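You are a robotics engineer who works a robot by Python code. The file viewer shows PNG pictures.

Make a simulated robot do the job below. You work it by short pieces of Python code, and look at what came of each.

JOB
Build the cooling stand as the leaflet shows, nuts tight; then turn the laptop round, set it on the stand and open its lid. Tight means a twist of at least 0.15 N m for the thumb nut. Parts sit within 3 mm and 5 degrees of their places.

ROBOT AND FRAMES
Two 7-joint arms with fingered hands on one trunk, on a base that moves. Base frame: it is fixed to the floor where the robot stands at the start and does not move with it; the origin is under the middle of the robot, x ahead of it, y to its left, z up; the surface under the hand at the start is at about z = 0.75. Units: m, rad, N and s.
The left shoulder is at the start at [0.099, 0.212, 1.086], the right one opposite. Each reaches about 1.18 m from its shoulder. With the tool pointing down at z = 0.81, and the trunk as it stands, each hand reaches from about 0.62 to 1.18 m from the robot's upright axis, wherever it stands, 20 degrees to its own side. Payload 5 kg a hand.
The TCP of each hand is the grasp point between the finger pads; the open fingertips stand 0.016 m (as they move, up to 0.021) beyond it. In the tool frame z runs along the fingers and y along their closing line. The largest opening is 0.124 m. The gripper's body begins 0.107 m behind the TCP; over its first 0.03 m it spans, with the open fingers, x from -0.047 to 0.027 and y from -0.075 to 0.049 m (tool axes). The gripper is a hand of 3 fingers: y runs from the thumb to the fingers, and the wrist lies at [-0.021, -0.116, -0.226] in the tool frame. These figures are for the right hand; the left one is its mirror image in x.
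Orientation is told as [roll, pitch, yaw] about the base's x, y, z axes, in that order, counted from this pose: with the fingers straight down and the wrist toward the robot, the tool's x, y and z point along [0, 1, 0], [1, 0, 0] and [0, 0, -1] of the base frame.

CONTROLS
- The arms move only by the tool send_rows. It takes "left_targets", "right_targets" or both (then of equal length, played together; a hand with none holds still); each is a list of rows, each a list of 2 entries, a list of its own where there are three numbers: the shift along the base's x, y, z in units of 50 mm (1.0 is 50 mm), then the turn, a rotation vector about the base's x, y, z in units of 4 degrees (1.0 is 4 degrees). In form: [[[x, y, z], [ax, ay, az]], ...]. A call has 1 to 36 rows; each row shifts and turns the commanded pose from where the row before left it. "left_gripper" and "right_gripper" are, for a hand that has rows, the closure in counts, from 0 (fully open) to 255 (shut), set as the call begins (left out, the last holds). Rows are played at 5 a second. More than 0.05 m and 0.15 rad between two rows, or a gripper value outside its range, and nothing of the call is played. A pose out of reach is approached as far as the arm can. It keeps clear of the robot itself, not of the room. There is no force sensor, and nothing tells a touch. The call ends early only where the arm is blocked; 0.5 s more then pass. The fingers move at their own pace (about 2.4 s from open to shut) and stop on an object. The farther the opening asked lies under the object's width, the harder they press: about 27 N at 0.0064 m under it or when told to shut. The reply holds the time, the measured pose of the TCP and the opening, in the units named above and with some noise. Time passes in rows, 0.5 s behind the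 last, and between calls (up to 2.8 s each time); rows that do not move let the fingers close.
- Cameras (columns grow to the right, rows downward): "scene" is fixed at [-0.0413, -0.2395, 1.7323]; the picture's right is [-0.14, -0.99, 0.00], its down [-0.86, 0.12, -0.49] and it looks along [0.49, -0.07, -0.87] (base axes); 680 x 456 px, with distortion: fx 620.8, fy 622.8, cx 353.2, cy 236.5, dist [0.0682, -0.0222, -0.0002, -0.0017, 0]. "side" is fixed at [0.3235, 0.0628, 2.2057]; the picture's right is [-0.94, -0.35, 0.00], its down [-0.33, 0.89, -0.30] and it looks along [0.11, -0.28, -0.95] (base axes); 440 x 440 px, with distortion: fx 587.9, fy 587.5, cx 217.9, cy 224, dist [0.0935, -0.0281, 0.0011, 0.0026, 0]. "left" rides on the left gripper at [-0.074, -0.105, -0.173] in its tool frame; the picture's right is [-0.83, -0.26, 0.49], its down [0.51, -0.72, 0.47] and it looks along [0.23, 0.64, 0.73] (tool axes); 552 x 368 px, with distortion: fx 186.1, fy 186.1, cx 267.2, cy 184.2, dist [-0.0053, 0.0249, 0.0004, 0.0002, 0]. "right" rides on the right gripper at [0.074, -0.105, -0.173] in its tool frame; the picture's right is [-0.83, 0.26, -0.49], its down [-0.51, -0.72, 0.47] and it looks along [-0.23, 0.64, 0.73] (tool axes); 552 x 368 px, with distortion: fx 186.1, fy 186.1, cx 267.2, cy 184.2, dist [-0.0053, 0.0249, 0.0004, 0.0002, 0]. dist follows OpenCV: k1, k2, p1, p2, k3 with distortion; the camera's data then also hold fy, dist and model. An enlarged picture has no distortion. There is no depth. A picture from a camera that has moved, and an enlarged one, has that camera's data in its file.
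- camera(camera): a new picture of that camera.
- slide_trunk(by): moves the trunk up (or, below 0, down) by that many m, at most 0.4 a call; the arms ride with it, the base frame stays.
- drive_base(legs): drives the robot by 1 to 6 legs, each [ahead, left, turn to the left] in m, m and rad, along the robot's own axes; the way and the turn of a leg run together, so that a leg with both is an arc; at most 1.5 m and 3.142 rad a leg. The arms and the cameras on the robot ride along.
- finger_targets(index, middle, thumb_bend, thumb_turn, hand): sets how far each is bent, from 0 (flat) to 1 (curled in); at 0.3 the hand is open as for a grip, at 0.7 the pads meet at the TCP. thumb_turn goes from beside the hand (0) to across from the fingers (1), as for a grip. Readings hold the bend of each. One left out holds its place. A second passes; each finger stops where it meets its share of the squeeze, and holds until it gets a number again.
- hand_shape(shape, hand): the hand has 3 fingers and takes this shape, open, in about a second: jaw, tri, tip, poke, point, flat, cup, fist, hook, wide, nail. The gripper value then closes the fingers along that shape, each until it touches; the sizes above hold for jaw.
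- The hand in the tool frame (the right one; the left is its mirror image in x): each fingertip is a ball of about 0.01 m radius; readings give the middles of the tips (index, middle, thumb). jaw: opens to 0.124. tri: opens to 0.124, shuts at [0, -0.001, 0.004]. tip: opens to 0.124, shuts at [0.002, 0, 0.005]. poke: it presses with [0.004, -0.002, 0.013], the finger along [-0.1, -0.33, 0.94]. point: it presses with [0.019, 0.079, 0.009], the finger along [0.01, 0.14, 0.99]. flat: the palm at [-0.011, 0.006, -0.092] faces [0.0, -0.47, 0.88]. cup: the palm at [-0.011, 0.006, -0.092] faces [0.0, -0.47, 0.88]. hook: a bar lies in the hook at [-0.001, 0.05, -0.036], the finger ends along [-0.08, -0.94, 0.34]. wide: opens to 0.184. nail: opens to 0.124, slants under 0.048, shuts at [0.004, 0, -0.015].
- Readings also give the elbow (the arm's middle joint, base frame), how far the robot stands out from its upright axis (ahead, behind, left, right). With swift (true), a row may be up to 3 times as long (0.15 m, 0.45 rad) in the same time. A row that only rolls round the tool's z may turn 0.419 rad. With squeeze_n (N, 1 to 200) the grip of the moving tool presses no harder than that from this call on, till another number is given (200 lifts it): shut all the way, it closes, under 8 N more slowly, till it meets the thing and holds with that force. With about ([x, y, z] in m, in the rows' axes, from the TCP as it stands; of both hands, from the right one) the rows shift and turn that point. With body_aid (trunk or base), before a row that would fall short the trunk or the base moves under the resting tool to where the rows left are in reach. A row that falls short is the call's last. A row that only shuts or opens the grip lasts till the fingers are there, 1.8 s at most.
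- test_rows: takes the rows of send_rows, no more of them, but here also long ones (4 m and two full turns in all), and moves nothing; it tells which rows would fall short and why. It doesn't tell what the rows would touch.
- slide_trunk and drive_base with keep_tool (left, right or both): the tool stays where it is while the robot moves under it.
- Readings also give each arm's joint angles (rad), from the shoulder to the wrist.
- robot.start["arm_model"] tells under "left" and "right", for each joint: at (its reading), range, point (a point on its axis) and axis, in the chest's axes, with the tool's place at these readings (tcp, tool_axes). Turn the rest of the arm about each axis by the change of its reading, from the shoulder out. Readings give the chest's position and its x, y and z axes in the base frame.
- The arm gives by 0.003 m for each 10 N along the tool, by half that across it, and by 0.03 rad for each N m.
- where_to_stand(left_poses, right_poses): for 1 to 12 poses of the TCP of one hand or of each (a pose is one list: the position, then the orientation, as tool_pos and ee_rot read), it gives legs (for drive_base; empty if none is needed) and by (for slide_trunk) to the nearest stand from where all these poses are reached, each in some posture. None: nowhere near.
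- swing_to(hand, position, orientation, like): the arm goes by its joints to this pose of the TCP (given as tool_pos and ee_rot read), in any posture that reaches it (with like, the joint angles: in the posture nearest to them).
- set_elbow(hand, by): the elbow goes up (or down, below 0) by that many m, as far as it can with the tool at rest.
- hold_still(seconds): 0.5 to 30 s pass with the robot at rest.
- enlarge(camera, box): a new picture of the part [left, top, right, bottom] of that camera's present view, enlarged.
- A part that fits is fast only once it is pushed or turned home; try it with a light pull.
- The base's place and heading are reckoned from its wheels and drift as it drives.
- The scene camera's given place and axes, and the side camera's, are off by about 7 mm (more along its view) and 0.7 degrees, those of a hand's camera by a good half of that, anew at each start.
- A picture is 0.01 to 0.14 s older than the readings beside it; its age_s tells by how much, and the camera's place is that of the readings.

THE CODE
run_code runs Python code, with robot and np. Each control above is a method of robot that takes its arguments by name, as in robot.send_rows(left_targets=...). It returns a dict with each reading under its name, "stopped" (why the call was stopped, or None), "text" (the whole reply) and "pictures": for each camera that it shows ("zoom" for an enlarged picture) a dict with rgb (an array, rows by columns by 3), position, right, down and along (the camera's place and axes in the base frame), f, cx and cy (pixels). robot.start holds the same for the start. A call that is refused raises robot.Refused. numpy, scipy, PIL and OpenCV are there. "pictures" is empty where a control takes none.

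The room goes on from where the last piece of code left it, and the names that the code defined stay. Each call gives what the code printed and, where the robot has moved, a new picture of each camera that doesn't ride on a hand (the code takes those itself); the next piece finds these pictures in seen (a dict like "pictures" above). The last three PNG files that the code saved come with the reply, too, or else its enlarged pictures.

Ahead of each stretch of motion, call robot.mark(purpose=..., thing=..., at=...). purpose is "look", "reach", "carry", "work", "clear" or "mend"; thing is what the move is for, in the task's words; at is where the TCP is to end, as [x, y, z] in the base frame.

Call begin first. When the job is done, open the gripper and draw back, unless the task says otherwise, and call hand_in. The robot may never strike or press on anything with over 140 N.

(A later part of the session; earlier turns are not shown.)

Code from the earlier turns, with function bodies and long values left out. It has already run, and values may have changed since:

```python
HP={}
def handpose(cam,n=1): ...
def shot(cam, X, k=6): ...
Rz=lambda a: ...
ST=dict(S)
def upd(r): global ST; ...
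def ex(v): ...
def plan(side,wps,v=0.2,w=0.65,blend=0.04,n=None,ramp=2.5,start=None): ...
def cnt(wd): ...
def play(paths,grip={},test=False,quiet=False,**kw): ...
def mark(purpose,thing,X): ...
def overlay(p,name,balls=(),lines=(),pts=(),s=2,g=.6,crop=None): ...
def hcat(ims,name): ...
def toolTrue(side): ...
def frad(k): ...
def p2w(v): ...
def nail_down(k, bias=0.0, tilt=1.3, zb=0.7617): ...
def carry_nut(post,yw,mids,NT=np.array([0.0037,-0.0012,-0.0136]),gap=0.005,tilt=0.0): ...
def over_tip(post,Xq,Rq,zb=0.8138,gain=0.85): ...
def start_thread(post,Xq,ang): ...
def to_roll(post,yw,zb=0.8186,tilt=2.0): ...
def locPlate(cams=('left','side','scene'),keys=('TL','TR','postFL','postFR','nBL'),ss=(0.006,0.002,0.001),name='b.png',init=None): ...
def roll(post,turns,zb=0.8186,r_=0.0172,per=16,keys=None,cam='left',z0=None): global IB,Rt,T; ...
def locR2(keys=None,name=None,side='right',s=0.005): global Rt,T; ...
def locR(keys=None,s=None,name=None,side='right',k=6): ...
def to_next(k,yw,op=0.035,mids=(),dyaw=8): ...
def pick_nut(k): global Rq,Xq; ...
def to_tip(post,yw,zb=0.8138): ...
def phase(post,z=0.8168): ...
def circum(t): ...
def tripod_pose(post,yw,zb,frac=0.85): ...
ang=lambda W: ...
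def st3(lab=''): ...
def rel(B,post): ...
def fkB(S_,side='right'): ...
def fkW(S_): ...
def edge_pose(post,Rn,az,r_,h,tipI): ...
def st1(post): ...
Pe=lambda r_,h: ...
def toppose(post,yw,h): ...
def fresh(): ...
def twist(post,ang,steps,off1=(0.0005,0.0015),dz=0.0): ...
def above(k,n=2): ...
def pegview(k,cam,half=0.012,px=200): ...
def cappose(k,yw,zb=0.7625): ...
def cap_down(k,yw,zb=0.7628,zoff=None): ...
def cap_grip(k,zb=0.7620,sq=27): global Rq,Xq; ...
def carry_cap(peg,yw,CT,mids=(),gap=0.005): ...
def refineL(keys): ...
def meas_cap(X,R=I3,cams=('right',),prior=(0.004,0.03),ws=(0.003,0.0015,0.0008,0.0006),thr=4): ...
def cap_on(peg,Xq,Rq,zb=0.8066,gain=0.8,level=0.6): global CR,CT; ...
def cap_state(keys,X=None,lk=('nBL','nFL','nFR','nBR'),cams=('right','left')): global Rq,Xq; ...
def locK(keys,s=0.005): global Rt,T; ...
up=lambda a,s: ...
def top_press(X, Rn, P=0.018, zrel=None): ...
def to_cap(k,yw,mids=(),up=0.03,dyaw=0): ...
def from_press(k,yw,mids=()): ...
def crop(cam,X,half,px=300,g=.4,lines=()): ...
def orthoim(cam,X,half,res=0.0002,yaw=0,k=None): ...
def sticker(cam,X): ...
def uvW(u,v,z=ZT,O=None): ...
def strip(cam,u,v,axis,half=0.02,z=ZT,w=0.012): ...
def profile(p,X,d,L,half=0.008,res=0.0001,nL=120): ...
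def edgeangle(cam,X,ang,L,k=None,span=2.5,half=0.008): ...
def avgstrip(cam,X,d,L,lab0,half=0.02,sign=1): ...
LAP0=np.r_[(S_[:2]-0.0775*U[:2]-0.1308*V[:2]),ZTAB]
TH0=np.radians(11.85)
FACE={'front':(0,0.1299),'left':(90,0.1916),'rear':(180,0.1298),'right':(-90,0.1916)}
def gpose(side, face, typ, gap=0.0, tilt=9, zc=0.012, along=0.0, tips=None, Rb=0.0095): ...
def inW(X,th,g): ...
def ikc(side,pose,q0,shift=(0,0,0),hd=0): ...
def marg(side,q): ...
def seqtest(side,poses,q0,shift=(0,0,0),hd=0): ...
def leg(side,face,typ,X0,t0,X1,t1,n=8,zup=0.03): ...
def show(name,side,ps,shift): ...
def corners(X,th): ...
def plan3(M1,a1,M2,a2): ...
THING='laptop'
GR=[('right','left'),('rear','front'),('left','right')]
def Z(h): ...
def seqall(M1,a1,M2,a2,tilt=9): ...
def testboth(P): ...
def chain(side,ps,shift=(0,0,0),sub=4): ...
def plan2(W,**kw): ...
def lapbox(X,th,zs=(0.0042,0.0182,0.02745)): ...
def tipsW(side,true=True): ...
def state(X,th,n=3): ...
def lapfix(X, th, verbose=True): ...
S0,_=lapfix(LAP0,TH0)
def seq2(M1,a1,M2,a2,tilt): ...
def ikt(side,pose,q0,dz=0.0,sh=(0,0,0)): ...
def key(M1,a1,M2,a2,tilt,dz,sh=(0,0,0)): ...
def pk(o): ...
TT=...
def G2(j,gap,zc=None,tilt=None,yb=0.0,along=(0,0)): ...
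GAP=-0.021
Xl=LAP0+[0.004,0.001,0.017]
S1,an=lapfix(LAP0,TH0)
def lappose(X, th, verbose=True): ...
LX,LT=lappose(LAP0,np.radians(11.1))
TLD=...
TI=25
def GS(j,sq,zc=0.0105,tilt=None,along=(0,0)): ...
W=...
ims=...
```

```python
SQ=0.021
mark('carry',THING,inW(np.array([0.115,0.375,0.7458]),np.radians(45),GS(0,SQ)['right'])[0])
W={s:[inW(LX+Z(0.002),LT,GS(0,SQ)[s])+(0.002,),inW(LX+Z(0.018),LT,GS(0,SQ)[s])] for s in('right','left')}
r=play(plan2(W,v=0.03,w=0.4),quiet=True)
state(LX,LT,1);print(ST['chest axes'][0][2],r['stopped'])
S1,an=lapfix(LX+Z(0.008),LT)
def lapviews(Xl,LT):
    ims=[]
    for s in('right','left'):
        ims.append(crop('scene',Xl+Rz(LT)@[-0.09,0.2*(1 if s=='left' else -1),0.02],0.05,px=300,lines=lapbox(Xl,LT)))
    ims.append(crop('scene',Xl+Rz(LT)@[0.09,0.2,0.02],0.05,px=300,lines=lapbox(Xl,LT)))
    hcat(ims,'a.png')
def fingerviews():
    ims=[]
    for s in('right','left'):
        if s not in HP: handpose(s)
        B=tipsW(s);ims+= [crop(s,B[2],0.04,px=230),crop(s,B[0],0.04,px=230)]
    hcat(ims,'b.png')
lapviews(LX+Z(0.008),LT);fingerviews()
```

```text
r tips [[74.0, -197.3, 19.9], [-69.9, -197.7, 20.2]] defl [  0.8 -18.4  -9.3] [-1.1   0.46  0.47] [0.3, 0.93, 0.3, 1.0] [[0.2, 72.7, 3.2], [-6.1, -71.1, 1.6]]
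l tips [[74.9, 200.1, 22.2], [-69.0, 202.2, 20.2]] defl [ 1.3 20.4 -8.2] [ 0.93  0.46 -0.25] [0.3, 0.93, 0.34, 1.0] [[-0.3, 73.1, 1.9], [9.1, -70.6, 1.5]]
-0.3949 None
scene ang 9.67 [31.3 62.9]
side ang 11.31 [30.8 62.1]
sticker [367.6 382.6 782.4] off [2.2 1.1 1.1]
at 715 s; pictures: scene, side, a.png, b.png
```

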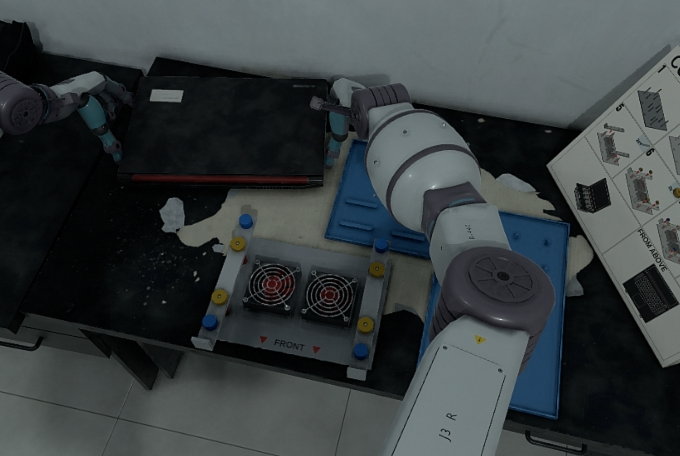

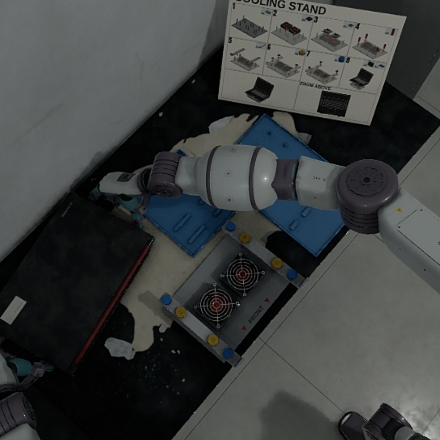

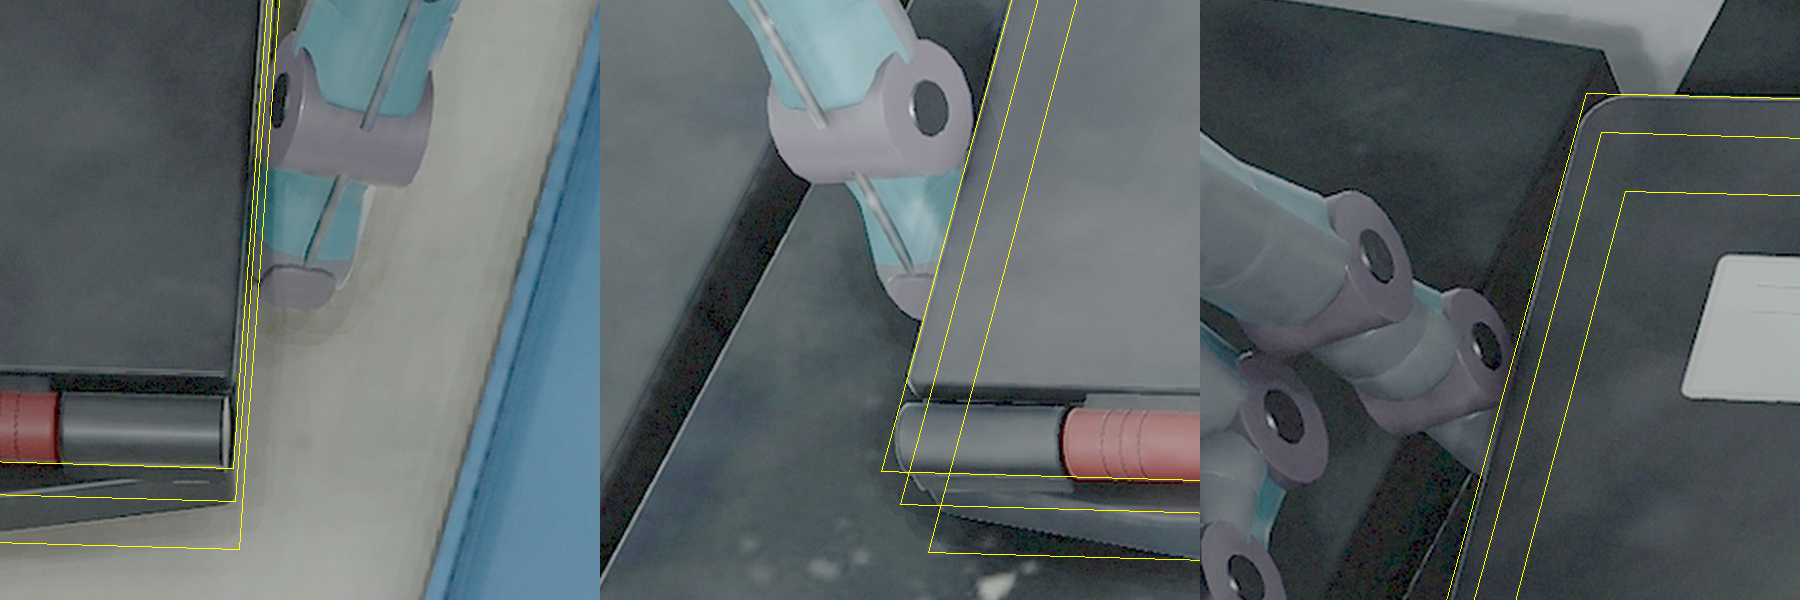

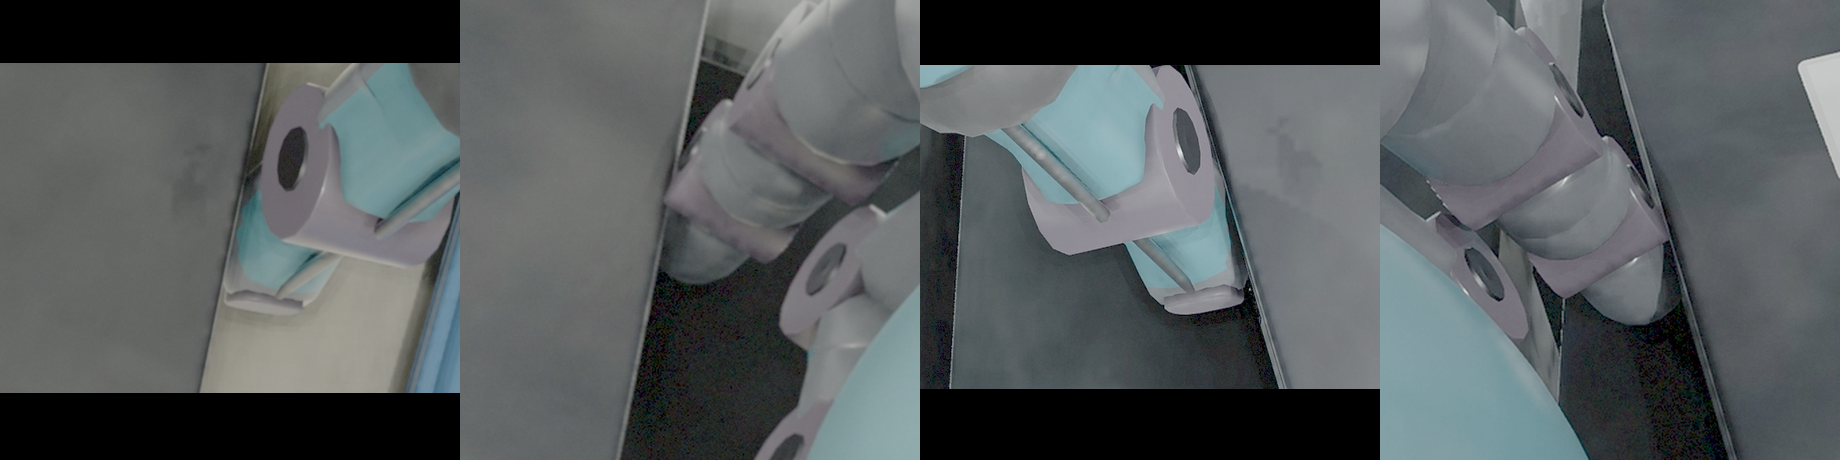

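```python
upd(robot.hold_still(seconds=0.5));state(LX,LT,1);print(ST['time_s'],ST['chest axes'][0][2])
S1,an=lapfix(LX+Z(0.009),LT)
upd(robot.hold_still(seconds=0.5));state(LX,LT,1);print(ST['time_s'],ST['chest axes'][0][2])
S1,an=lapfix(LX+Z(0.009),LT)
lapviews(LX+Z(0.008),LT);fingerviews()
```

```text
r tips [[72.9, -199.8, 18.1], [-68.1, -203.9, 19.2]] defl [  4.2 -19.2 -10.1] [-1.04  0.85 -1.66] [0.33, 0.93, 0.33, 1.0] [[0.6, 68.2, 4.0], [-13.8, -72.0, -1.1]]
l tips [[62.3, 195.6, 17.8], [-72.2, 196.1, 20.3]] defl [ -1.5  18.9 -10.3] [ 1.25  0.1  -0.7 ] [0.35, 0.93, 0.32, 0.96] [[-1.1, 63.1, 5.3], [3.2, -71.3, 1.2]]
717.6 -0.3947
scene ang 11.29 [30.7 62.2]
side ang 10.69 [30.8 62.7]
sticker [363.5 378.6 775.4] off [-2.5 -2.1 -6.8]
r tips [[70.9, -200.0, 18.0], [-69.7, -204.0, 18.8]] defl [  2.7 -19.6 -10.6] [-0.97  0.89 -1.87] [0.33, 0.93, 0.33, 1.0] [[1.1, 67.7, 3.8], [-13.8, -72.0, -1.1]]
l tips [[62.2, 195.8, 17.8], [-72.0, 195.8, 19.4]] defl [ -1.5  19.2 -10.4] [ 1.31 -0.02 -0.81] [0.35, 0.93, 0.34, 0.98] [[-1.1, 63.1, 5.3], [2.8, -71.0, 2.1]]
718.6 -0.3947
scene ang 11.45 [30.6 62.1]
side ang 10.82 [30.8 62.6]
sticker [363.3 378.8 775. ] off [-2.7 -1.8 -7.3]
at 720 s; pictures: scene, side, a.png, b.png
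```

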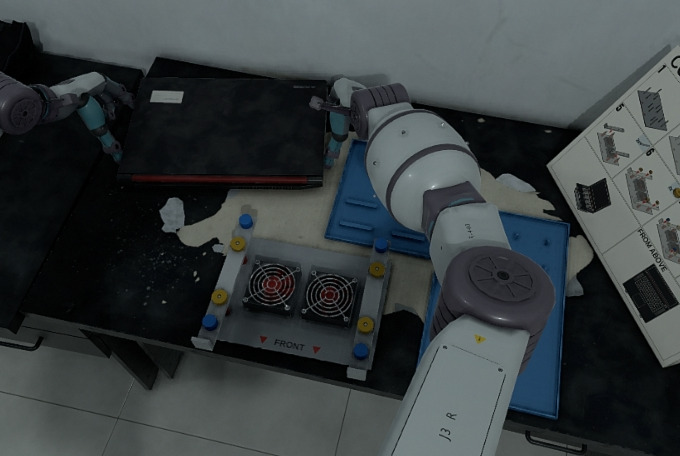

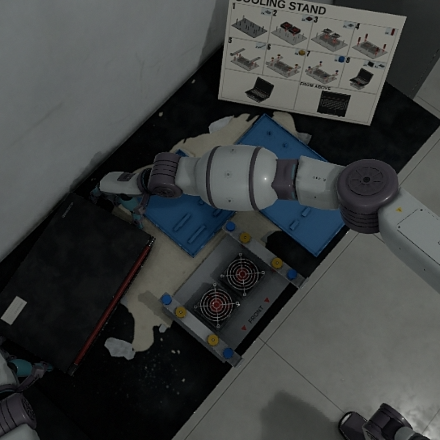

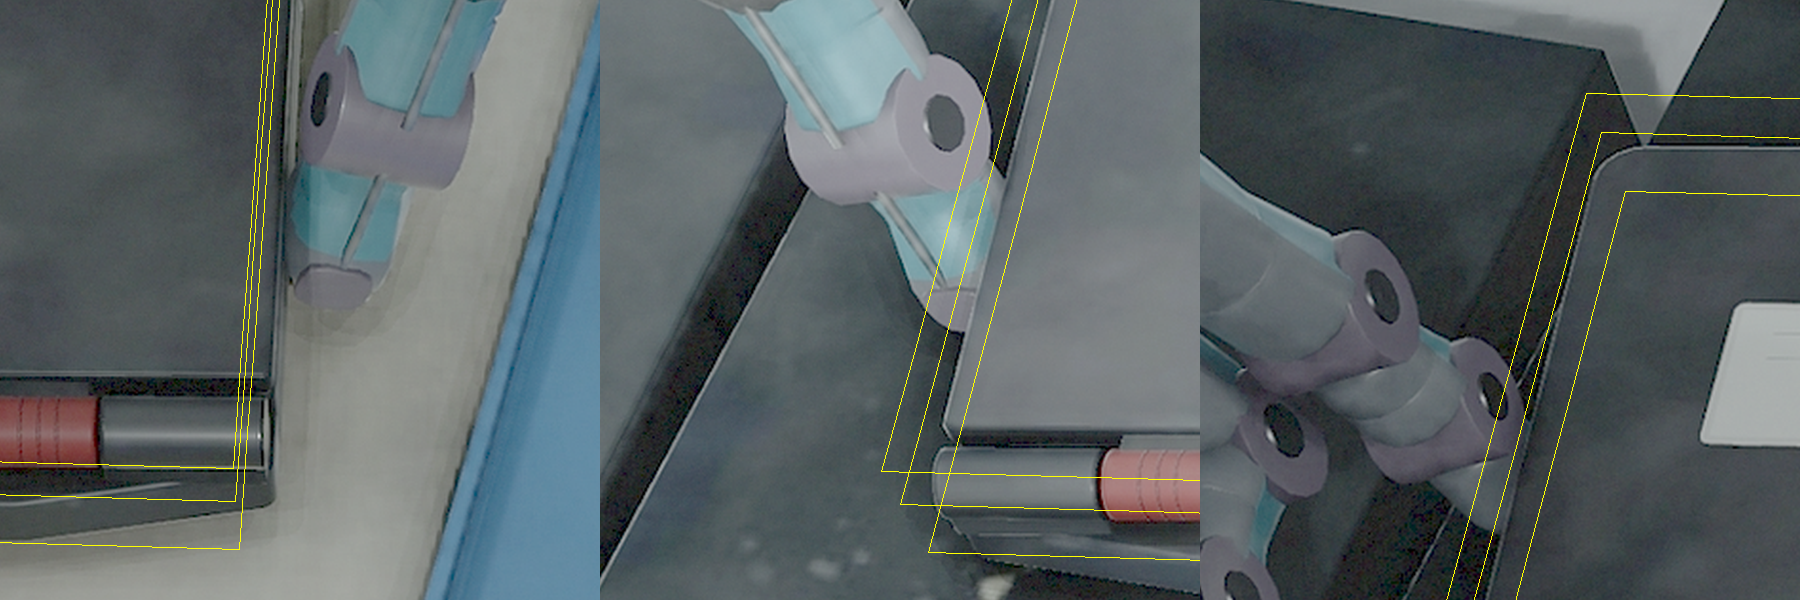

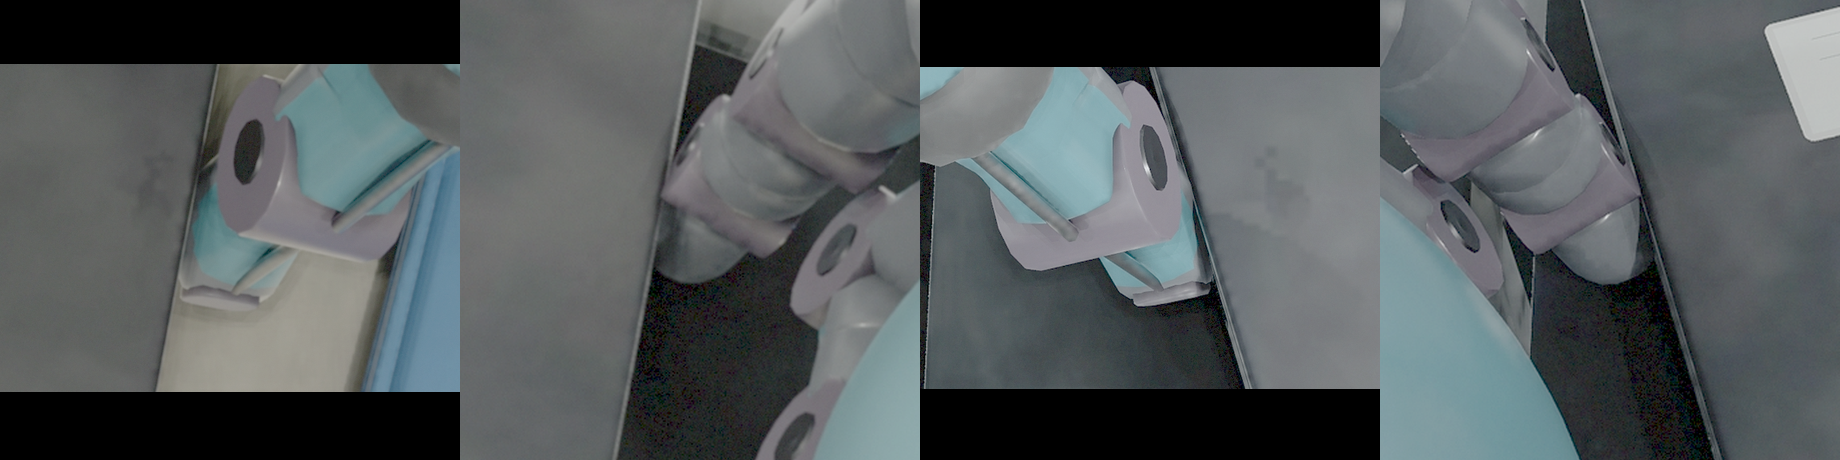

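```python
mark('mend',THING,inW(LX,LT,G2(0,0.009,along=(-0.033,0.033))['right'])[0])
W={s:[inW(LX+Z(0.002),LT,GS(0,SQ-0.002)[s])+(0.002,),inW(LX+Z(0.003),LT,G2(0,0.001)[s])+(0.003,),inW(LX+Z(0.004),LT,G2(0,0.014,along=(-0.008,0.008))[s])+(0.006,),inW(LX+Z(0.004),LT,G2(0,0.012,along=(-0.033,0.033))[s])] for s in('right','left')}
r=play(plan2(W,v=0.045,w=0.4),quiet=True)
LX,LT=lappose(LX,LT)
state(LX,LT,1);print(ST['chest axes'][0][2])
```

```text
laptop [314.5 234.  745.8] 12.10 sticker z 773.1 [10.62 10.56]
r tips [[38.1, -211.1, 12.4], [-104.3, -206.6, 11.8]] defl [ 2.3  0.5 -2.5] [-0.01  0.06  0.11] [0.3, 0.93, 0.34, 0.97] [[-0.4, 70.6, 2.8], [0.3, -71.8, 2.4]]
l tips [[40.5, 218.9, 13.0], [-102.0, 220.3, 12.9]] defl [-1.6  1.7 -1.4] [-0.22 -0.18 -0.23] [0.31, 0.93, 0.3, 0.97] [[0.3, 69.3, 3.7], [-0.4, -73.2, 2.1]]
-0.3918
at 724 s; pictures: scene, side, 3811_zoom.png, 3812_zoom.png, 3813_zoom.png
```

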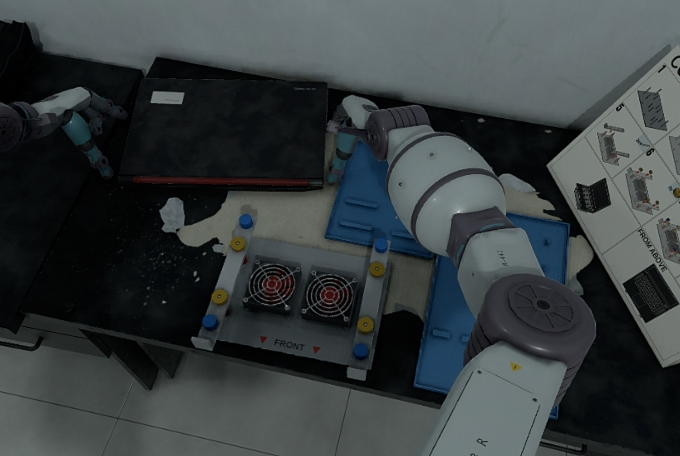

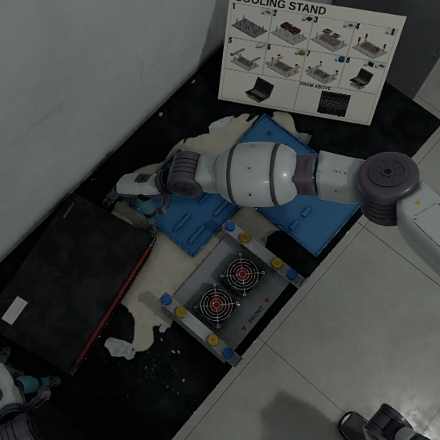

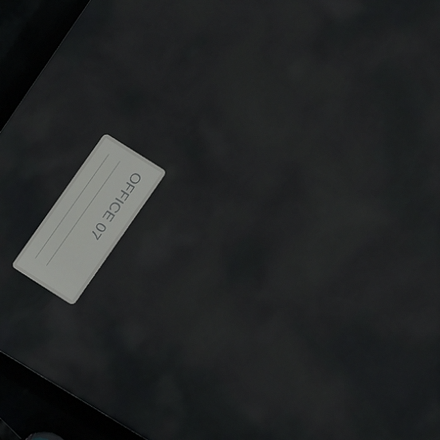

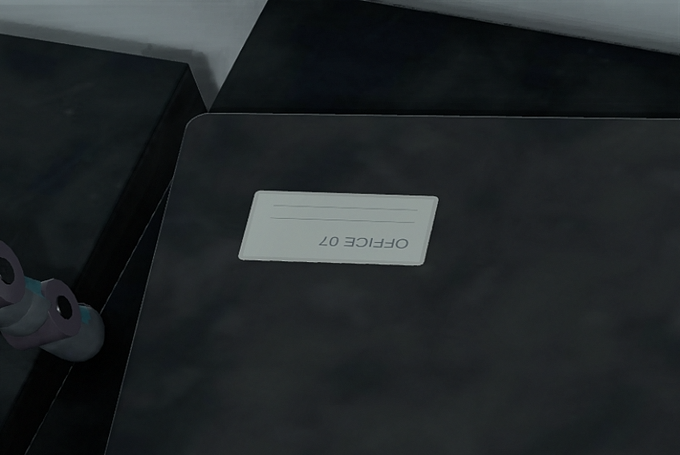

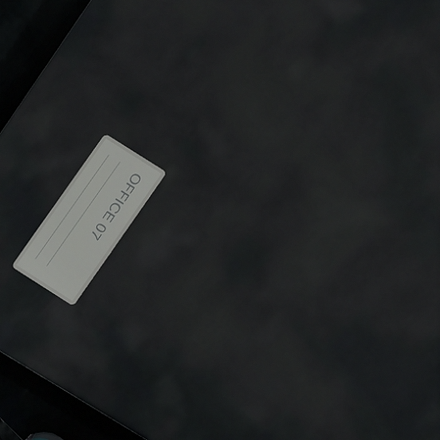

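```python
TLD={'right':np.array([[-0.003,0.070,0.0035],[0,0,0],[-0.003,-0.072,0.0015]]),'left':np.array([[0.003,0.070,0.0035],[0,0,0],[0.003,-0.072,0.0015]])}
def GI(j,sq,yb=2.9,pb=0.8,al=0.033,zc=0.0105,tilt=None):
    out=GS(j,sq,zc=zc,tilt=tilt,along=(-al,al))
    for s in out:
        X,R=out[s];n=Rz(np.radians(FACE[GR[j][0]][0]))@[1,0,0]   # right hand's outward normal
        out[s]=(X,Rz(np.radians(yb if s=='right' else -yb))@ex(n*np.radians(pb))@R)
    return out
AL=(-0.033,0.033);SQ=0.021
mark('reach',THING,inW(LX,LT,GI(0,SQ)['right'])[0])
W={s:[inW(LX,LT,G2(0,0.004,along=AL)[s])+(0.003,),inW(LX,LT,G2(0,-0.001,along=AL)[s])+(0.001,),inW(LX-Z(0.001),LT,GI(0,SQ-0.002,pb=0)[s])] for s in('right','left')}
r=play(plan2(W,v=0.03,w=0.4),quiet=True)
state(LX,LT,1);print(ST['time_s'],ST['chest axes'][0][2])
mark('carry',THING,inW(np.array([0.115,0.375,0.7458]),np.radians(45),GI(0,SQ)['right'])[0])
W={s:[inW(LX+Z(0.002),LT,GI(0,SQ,pb=0.2)[s])+(0.002,),inW(LX+Z(0.02),LT,GI(0,SQ)[s])] for s in('right','left')}
r=play(plan2(W,v=0.03,w=0.4),quiet=True)
state(LX,LT,1);print(ST['time_s'],ST['chest axes'][0][2],r['stopped'])
S1,an=lapfix(LX+Z(0.008),LT)
for i in range(2):
    upd(robot.hold_still(seconds=1));state(LX,LT,1);print(ST['time_s'],ST['chest axes'][0][2])
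    S1,an=lapfix(LX+Z(0.008),LT)
lapviews(LX+Z(0.008),LT);fingerviews()
```

```text
r tips [[39.1, -199.0, 12.0], [-103.7, -202.0, 11.2]] defl [  0.7 -17.8   1.9] [-0.67  0.44 -1.99] [0.29, 0.93, 0.34, 1.0] [[-3.9, 70.4, 1.8], [-5.4, -72.4, 1.2]]
l tips [[36.8, 198.0, 10.2], [-105.6, 199.8, 10.9]] defl [-1.6 16.8  0.8] [0.74 0.34 1.86] [0.3, 0.93, 0.28, 0.98] [[4.3, 70.4, 2.5], [3.7, -72.0, 1.0]]
726.7 -0.3902
r tips [[44.7, -200.5, 23.3], [-98.6, -201.9, 21.2]] defl [  3.8 -22.   -9.1] [-0.94  1.38 -3.29] [0.29, 0.93, 0.36, 1.0] [[-1.2, 73.0, 1.5], [-4.8, -70.3, 1.8]]
l tips [[41.0, 196.5, 25.2], [-101.9, 199.6, 22.5]] defl [ 1.9 21.3 -8.1] [1.17 0.62 2.24] [0.3, 0.93, 0.32, 0.95] [[-0.7, 71.1, 2.3], [1.6, -71.8, 1.9]]
728.7 -0.3943 None
scene ang 10.70 [31.3 63.2]
side ang 10.74 [31.1 63.1]
sticker [364.9 377.2 784.7] off [ 1.8 -1.3  3.5]
r tips [[43.0, -199.1, 22.7], [-99.7, -203.6, 19.4]] defl [  3.5 -22.3  -9.6] [-1.01  1.07 -3.3 ] [0.3, 0.93, 0.36, 1.0] [[0.2, 71.5, 2.6], [-6.4, -71.1, 2.0]]
l tips [[33.7, 198.7, 20.6], [-104.1, 197.5, 22.7]] defl [ 1.8 22.9 -9.6] [1.42 0.81 2.9 ] [0.34, 0.93, 0.34, 0.98] [[0.3, 63.9, 5.0], [-1.6, -73.9, 1.7]]
730.1 -0.394
scene ang 12.40 [31.6 62.7]
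side ang 11.99 [31.3 62.9]
sticker [359.3 377.8 780.8] off [-3.5  0.4 -0.4]
r tips [[38.6, -198.8, 22.0], [-98.1, -202.2, 19.3]] defl [  3.7 -22.1  -9.8] [-1.09  0.83 -3.74] [0.33, 0.93, 0.36, 1.0] [[0.4, 66.9, 3.5], [-5.7, -69.7, 2.0]]
l tips [[32.8, 198.2, 18.9], [-100.8, 197.4, 22.0]] defl [ 2.5 22.1 -9.3] [1.48 0.9  3.21] [0.35, 0.93, 0.34, 0.98] [[1.0, 62.3, 6.6], [-0.2, -71.3, 2.2]]
731.5 -0.3939
scene ang 11.31 [32.2 62.8]
side ang 10.94 [31.5 62.9]
sticker [357.2 376.4 781.5] off [-5.9 -0.5  0.3]
at 733 s; pictures: scene, side, a.png, b.png
```

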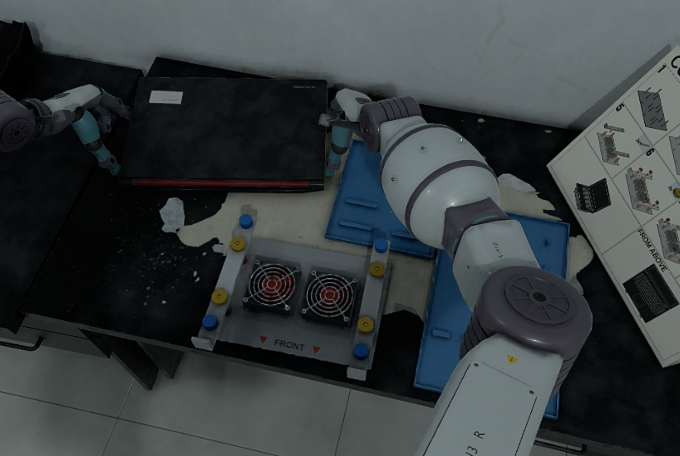

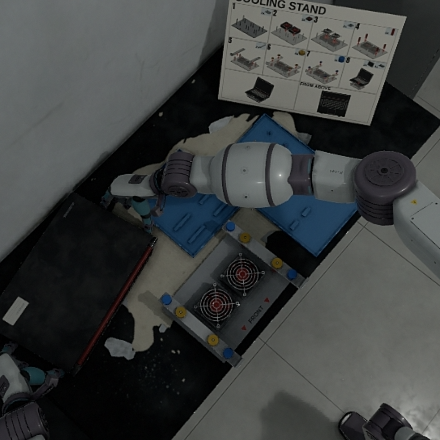

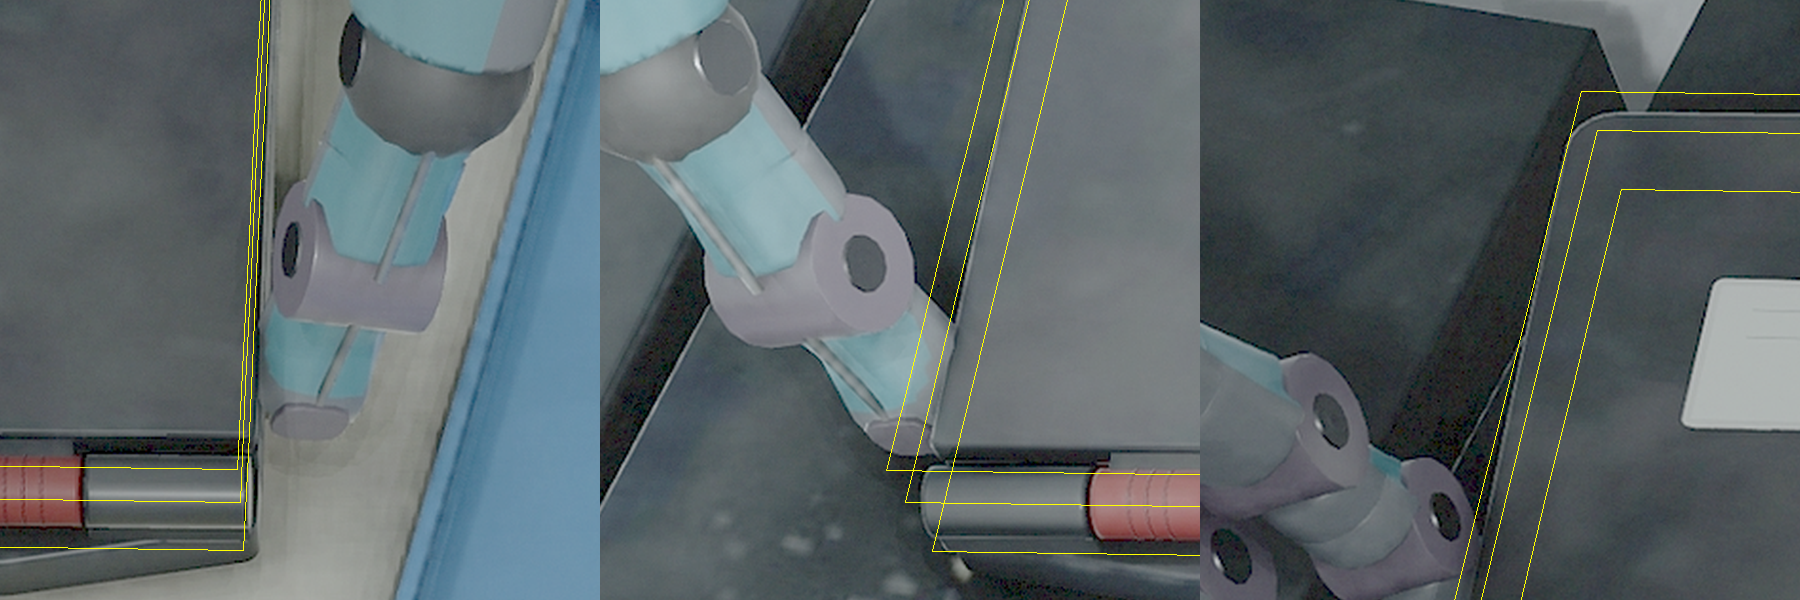

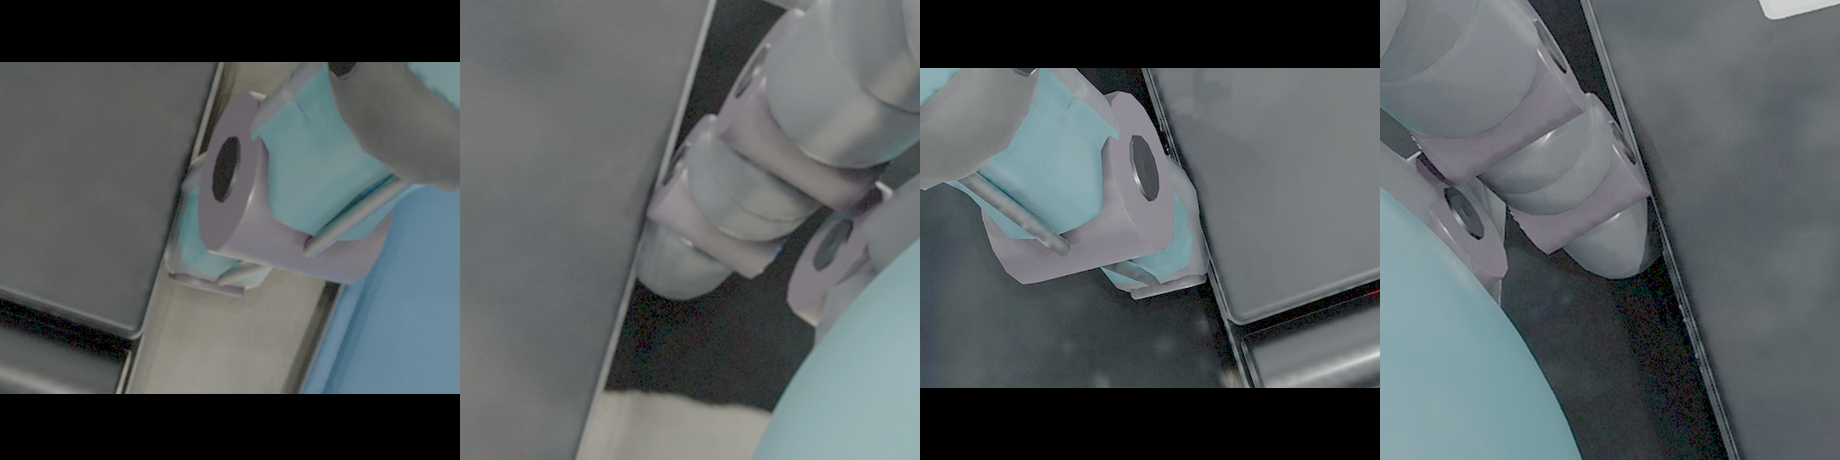

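```python
mark('mend',THING,inW(LX,LT,G2(0,0.011,along=AL)['right'])[0])
W={s:[inW(LX+Z(0.002),LT,GI(0,SQ-0.002,pb=0)[s])+(0.002,),inW(LX+Z(0.003),LT,G2(0,0.001,along=AL)[s])+(0.003,),inW(LX+Z(0.004),LT,G2(0,0.012,along=AL)[s])] for s in('right','left')}
r=play(plan2(W,v=0.045,w=0.4),quiet=True,squeeze_n=1)
LX,LT=lappose(LX,LT)
state(LX,LT,1);print(ST['chest axes'][0][2]);print(r['text'][:300])
```

```text
laptop [311.3 232.6 745.8] 12.57 sticker z 773.2 [11.09 11.03]
r tips [[19.8, -201.9, 10.8], [-99.6, -208.3, 12.6]] defl [-0.7  1.2 -2.2] [ 0.12  0.07 -0.05] [0.39, 0.93, 0.35, 0.97] [[8.9, 50.6, 9.0], [2.0, -68.6, 2.7]]
l tips [[37.9, 212.4, 14.4], [-100.5, 215.1, 12.8]] defl [-1.7  2.1 -1.2] [-0.03 -0.33 -0.03] [0.33, 0.93, 0.34, 0.97] [[-4.0, 66.4, 4.6], [-1.4, -72.0, 2.8]]
-0.3896
time_s: 735.6
left_tool_pos: [0.7761, 0.1244, 0.7641]
left_ee_rot: [-0.436, -0.012, -0.129]
left_grip_width: 0.1119
left_shape: tip
left_bend: [0.33, 0.93, 0.34, 0.97]
left_fingertips: [[-0.004, 0.0664, 0.0046], [0.0132, -0.0036, -0.0563], [-0.0014, -0.072, 0.0028]]
left_joint angles: [1.208, 0.925,
at 736 s; pictures: scene, side, 3845_zoom.png, 3846_zoom.png, 3847_zoom.png
```

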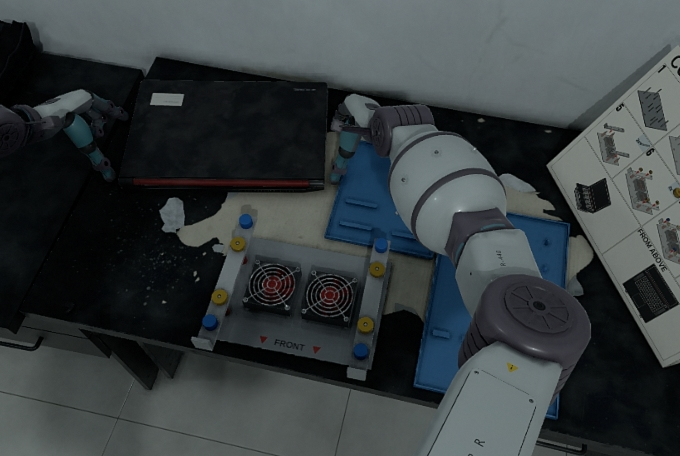

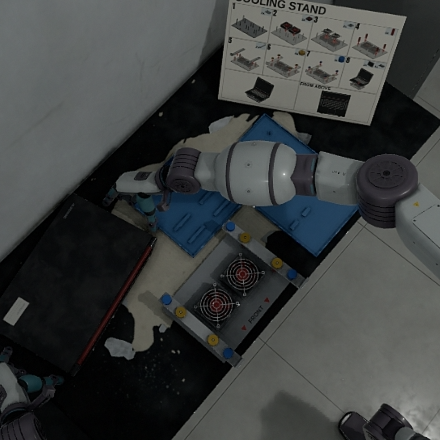

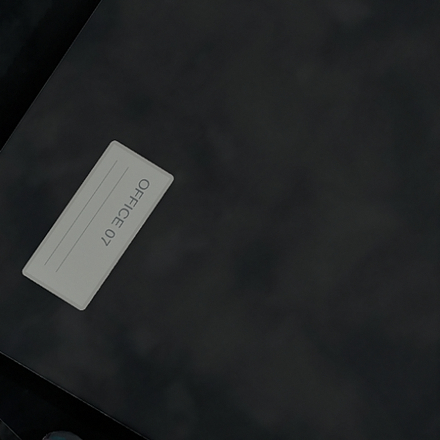

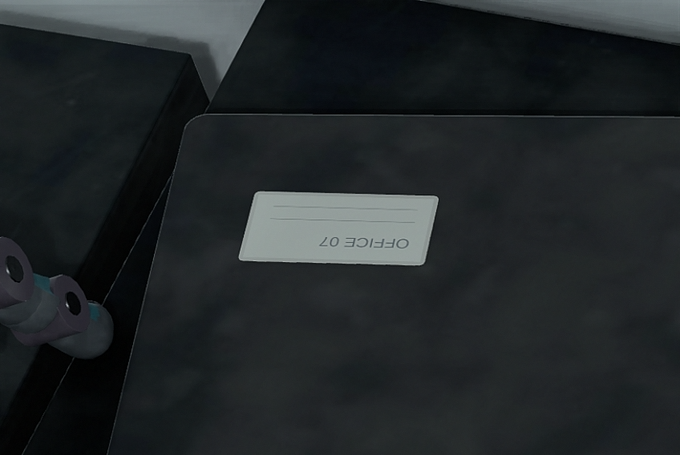

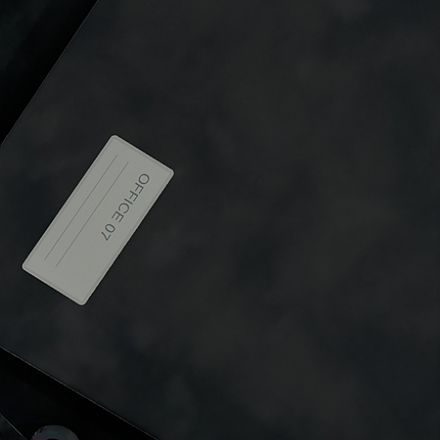

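```python
upd(robot.hold_still(seconds=0.5));state(LX,LT,1);print(ST['time_s'])
for s,n in (('right','a.png'),('left','b.png')):
    B=tipsW(s);T_,R_=toolTrue(s);B0=T_+TT[s]@R_.T
    p=shot(s,T_,1.5);overlay(p,n,lines=lapbox(LX,LT),balls=[(b,0.01) for b in B0[[0,2]]],pts=B[[0,2]],s=2,g=.45)
```

```text
r tips [[40.7, -212.2, 13.3], [-103.3, -209.9, 12.7]] defl [-0.8  1.2 -2.1] [ 0.1   0.06 -0.04] [0.31, 0.93, 0.34, 0.97] [[0.9, 71.8, 2.9], [0.5, -72.2, 2.0]]
l tips [[43.0, 215.6, 14.3], [-100.4, 216.3, 13.5]] defl [-1.6  1.9 -1. ] [-0.03 -0.34 -0.03] [0.3, 0.93, 0.3, 0.97] [[-0.9, 71.5, 3.6], [-0.4, -71.9, 1.7]]
736.8
at 737 s; pictures: scene, side, a.png, b.png
```

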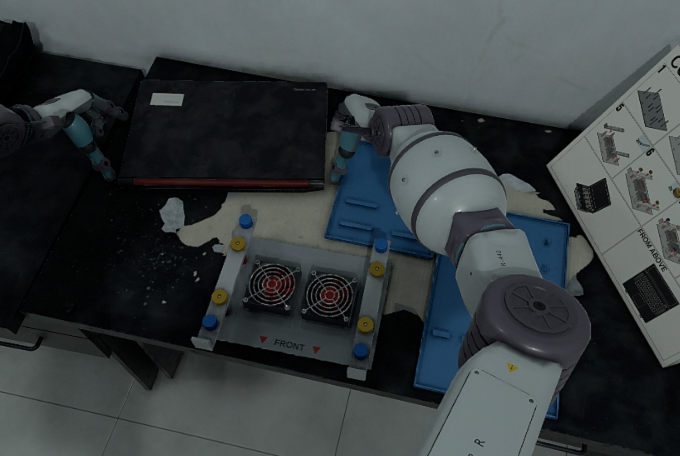

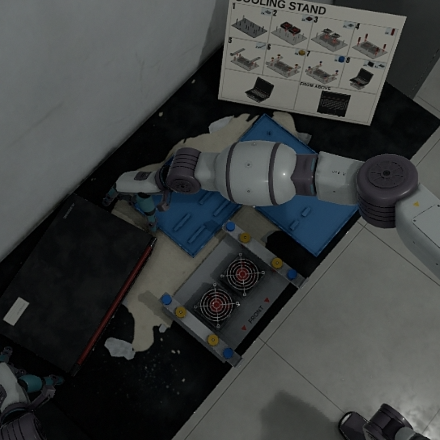

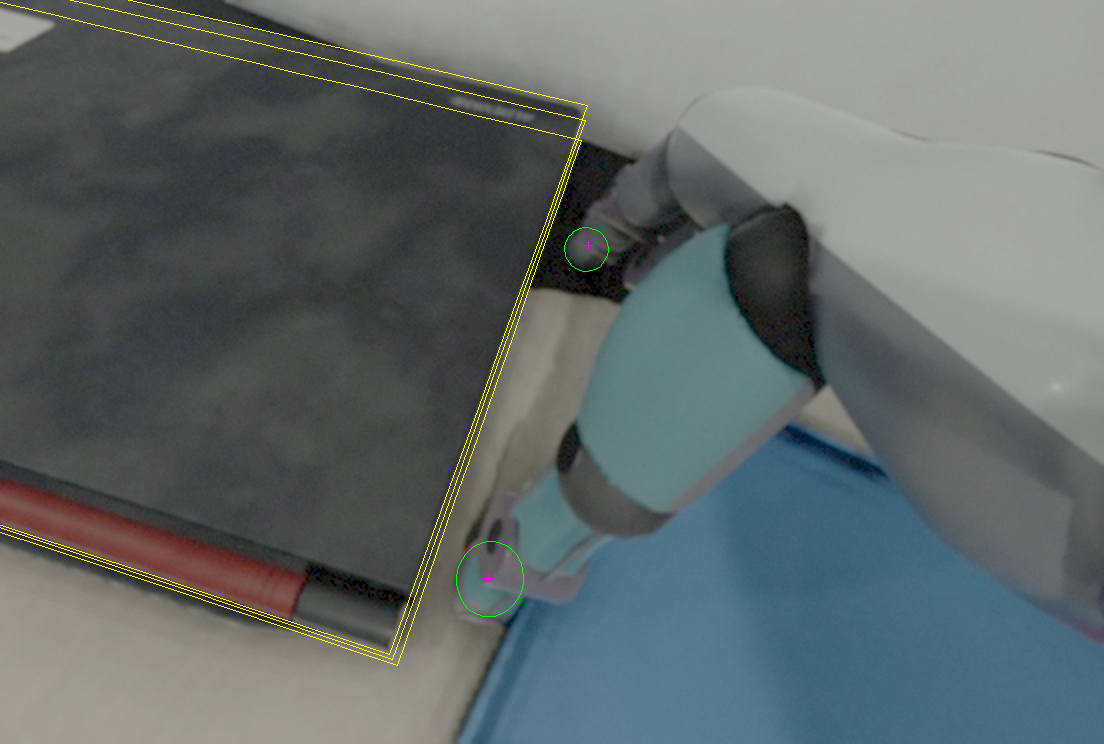

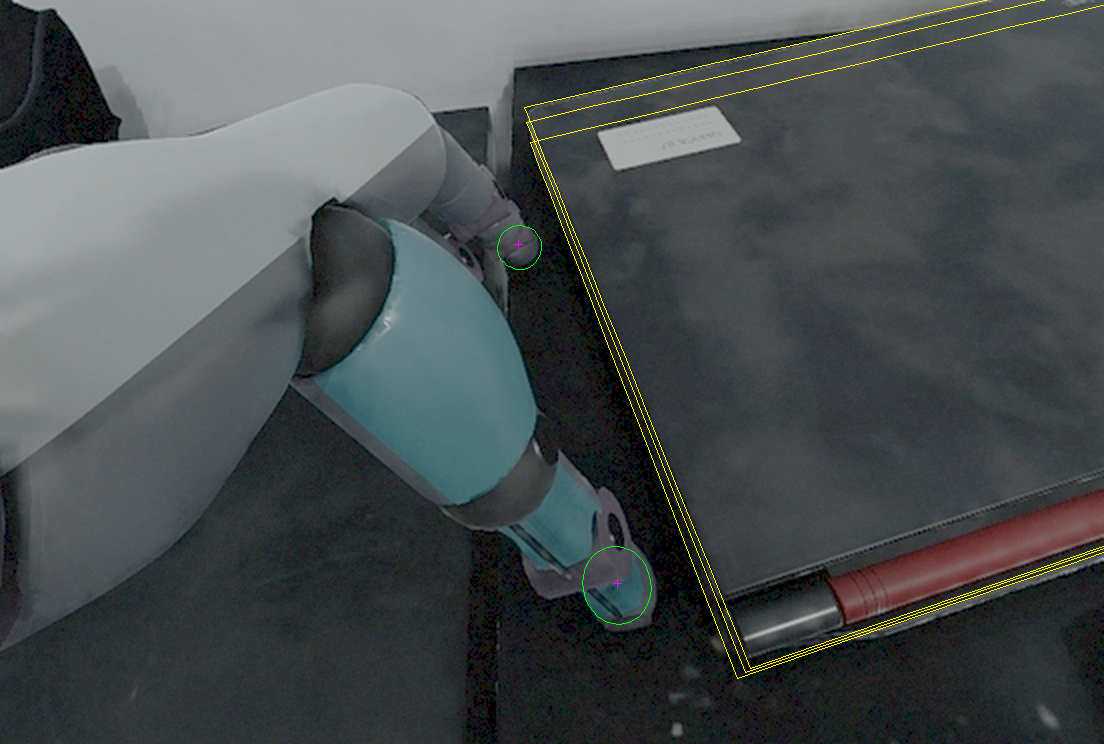

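```python
TT={'right':np.array([[0.001,0.042,0.005],[-0.013,-0.004,-0.057],[0,-0.042,0.0032]]),'left':np.array([[-0.001,0.042,0.005],[0.013,-0.004,-0.057],[0,-0.042,0.0032]])}
TLD={'right':np.array([[-0.002,0.042,0.004],[0,0,0],[-0.0035,-0.042,0.003]]),'left':np.array([[0.002,0.042,0.004],[0,0,0],[0.0035,-0.042,0.003]])}
al=0.034;AL=(-al,al);SQ=0.021;GI_=lambda j,sq,pb=1.0,**k:GI(j,sq,yb=1.9,pb=pb,al=al,**k)
mark('reach',THING,inW(LX,LT,GI_(0,SQ)['right'])[0])
W={s:[inW(LX+Z(0.002),LT,G2(0,0.006,along=AL)[s])] for s in('right','left')}
PP={s:plan(s,W[s],n=6) for s in W}
r=play(PP,grip={'right':cnt(0.064),'left':cnt(0.064)},quiet=True)
state(LX,LT,1);print(ST['time_s'],ST['right_grip_width'],ST['left_grip_width'])
fingerviews()
```

```text
r tips [[7.5, -208.9, 12.1], [-81.9, -206.7, 14.7]] defl [-0.5 -0.6  1. ] [-0.08  0.54 -0.11] [0.48, 0.93, 0.48, 1.0] [[-0.4, 42.0, 5.4], [1.1, -47.4, 2.7]]
l tips [[8.0, 210.9, 15.1], [-84.4, 208.1, 16.0]] defl [-2.1  2.6  2.4] [ 0.01  0.15 -0.04] [0.48, 0.93, 0.47, 1.0] [[-0.1, 44.1, 4.3], [-1.9, -48.3, 2.9]]
738.4 0.0679 0.069
at 738 s; pictures: scene, side, b.png
```

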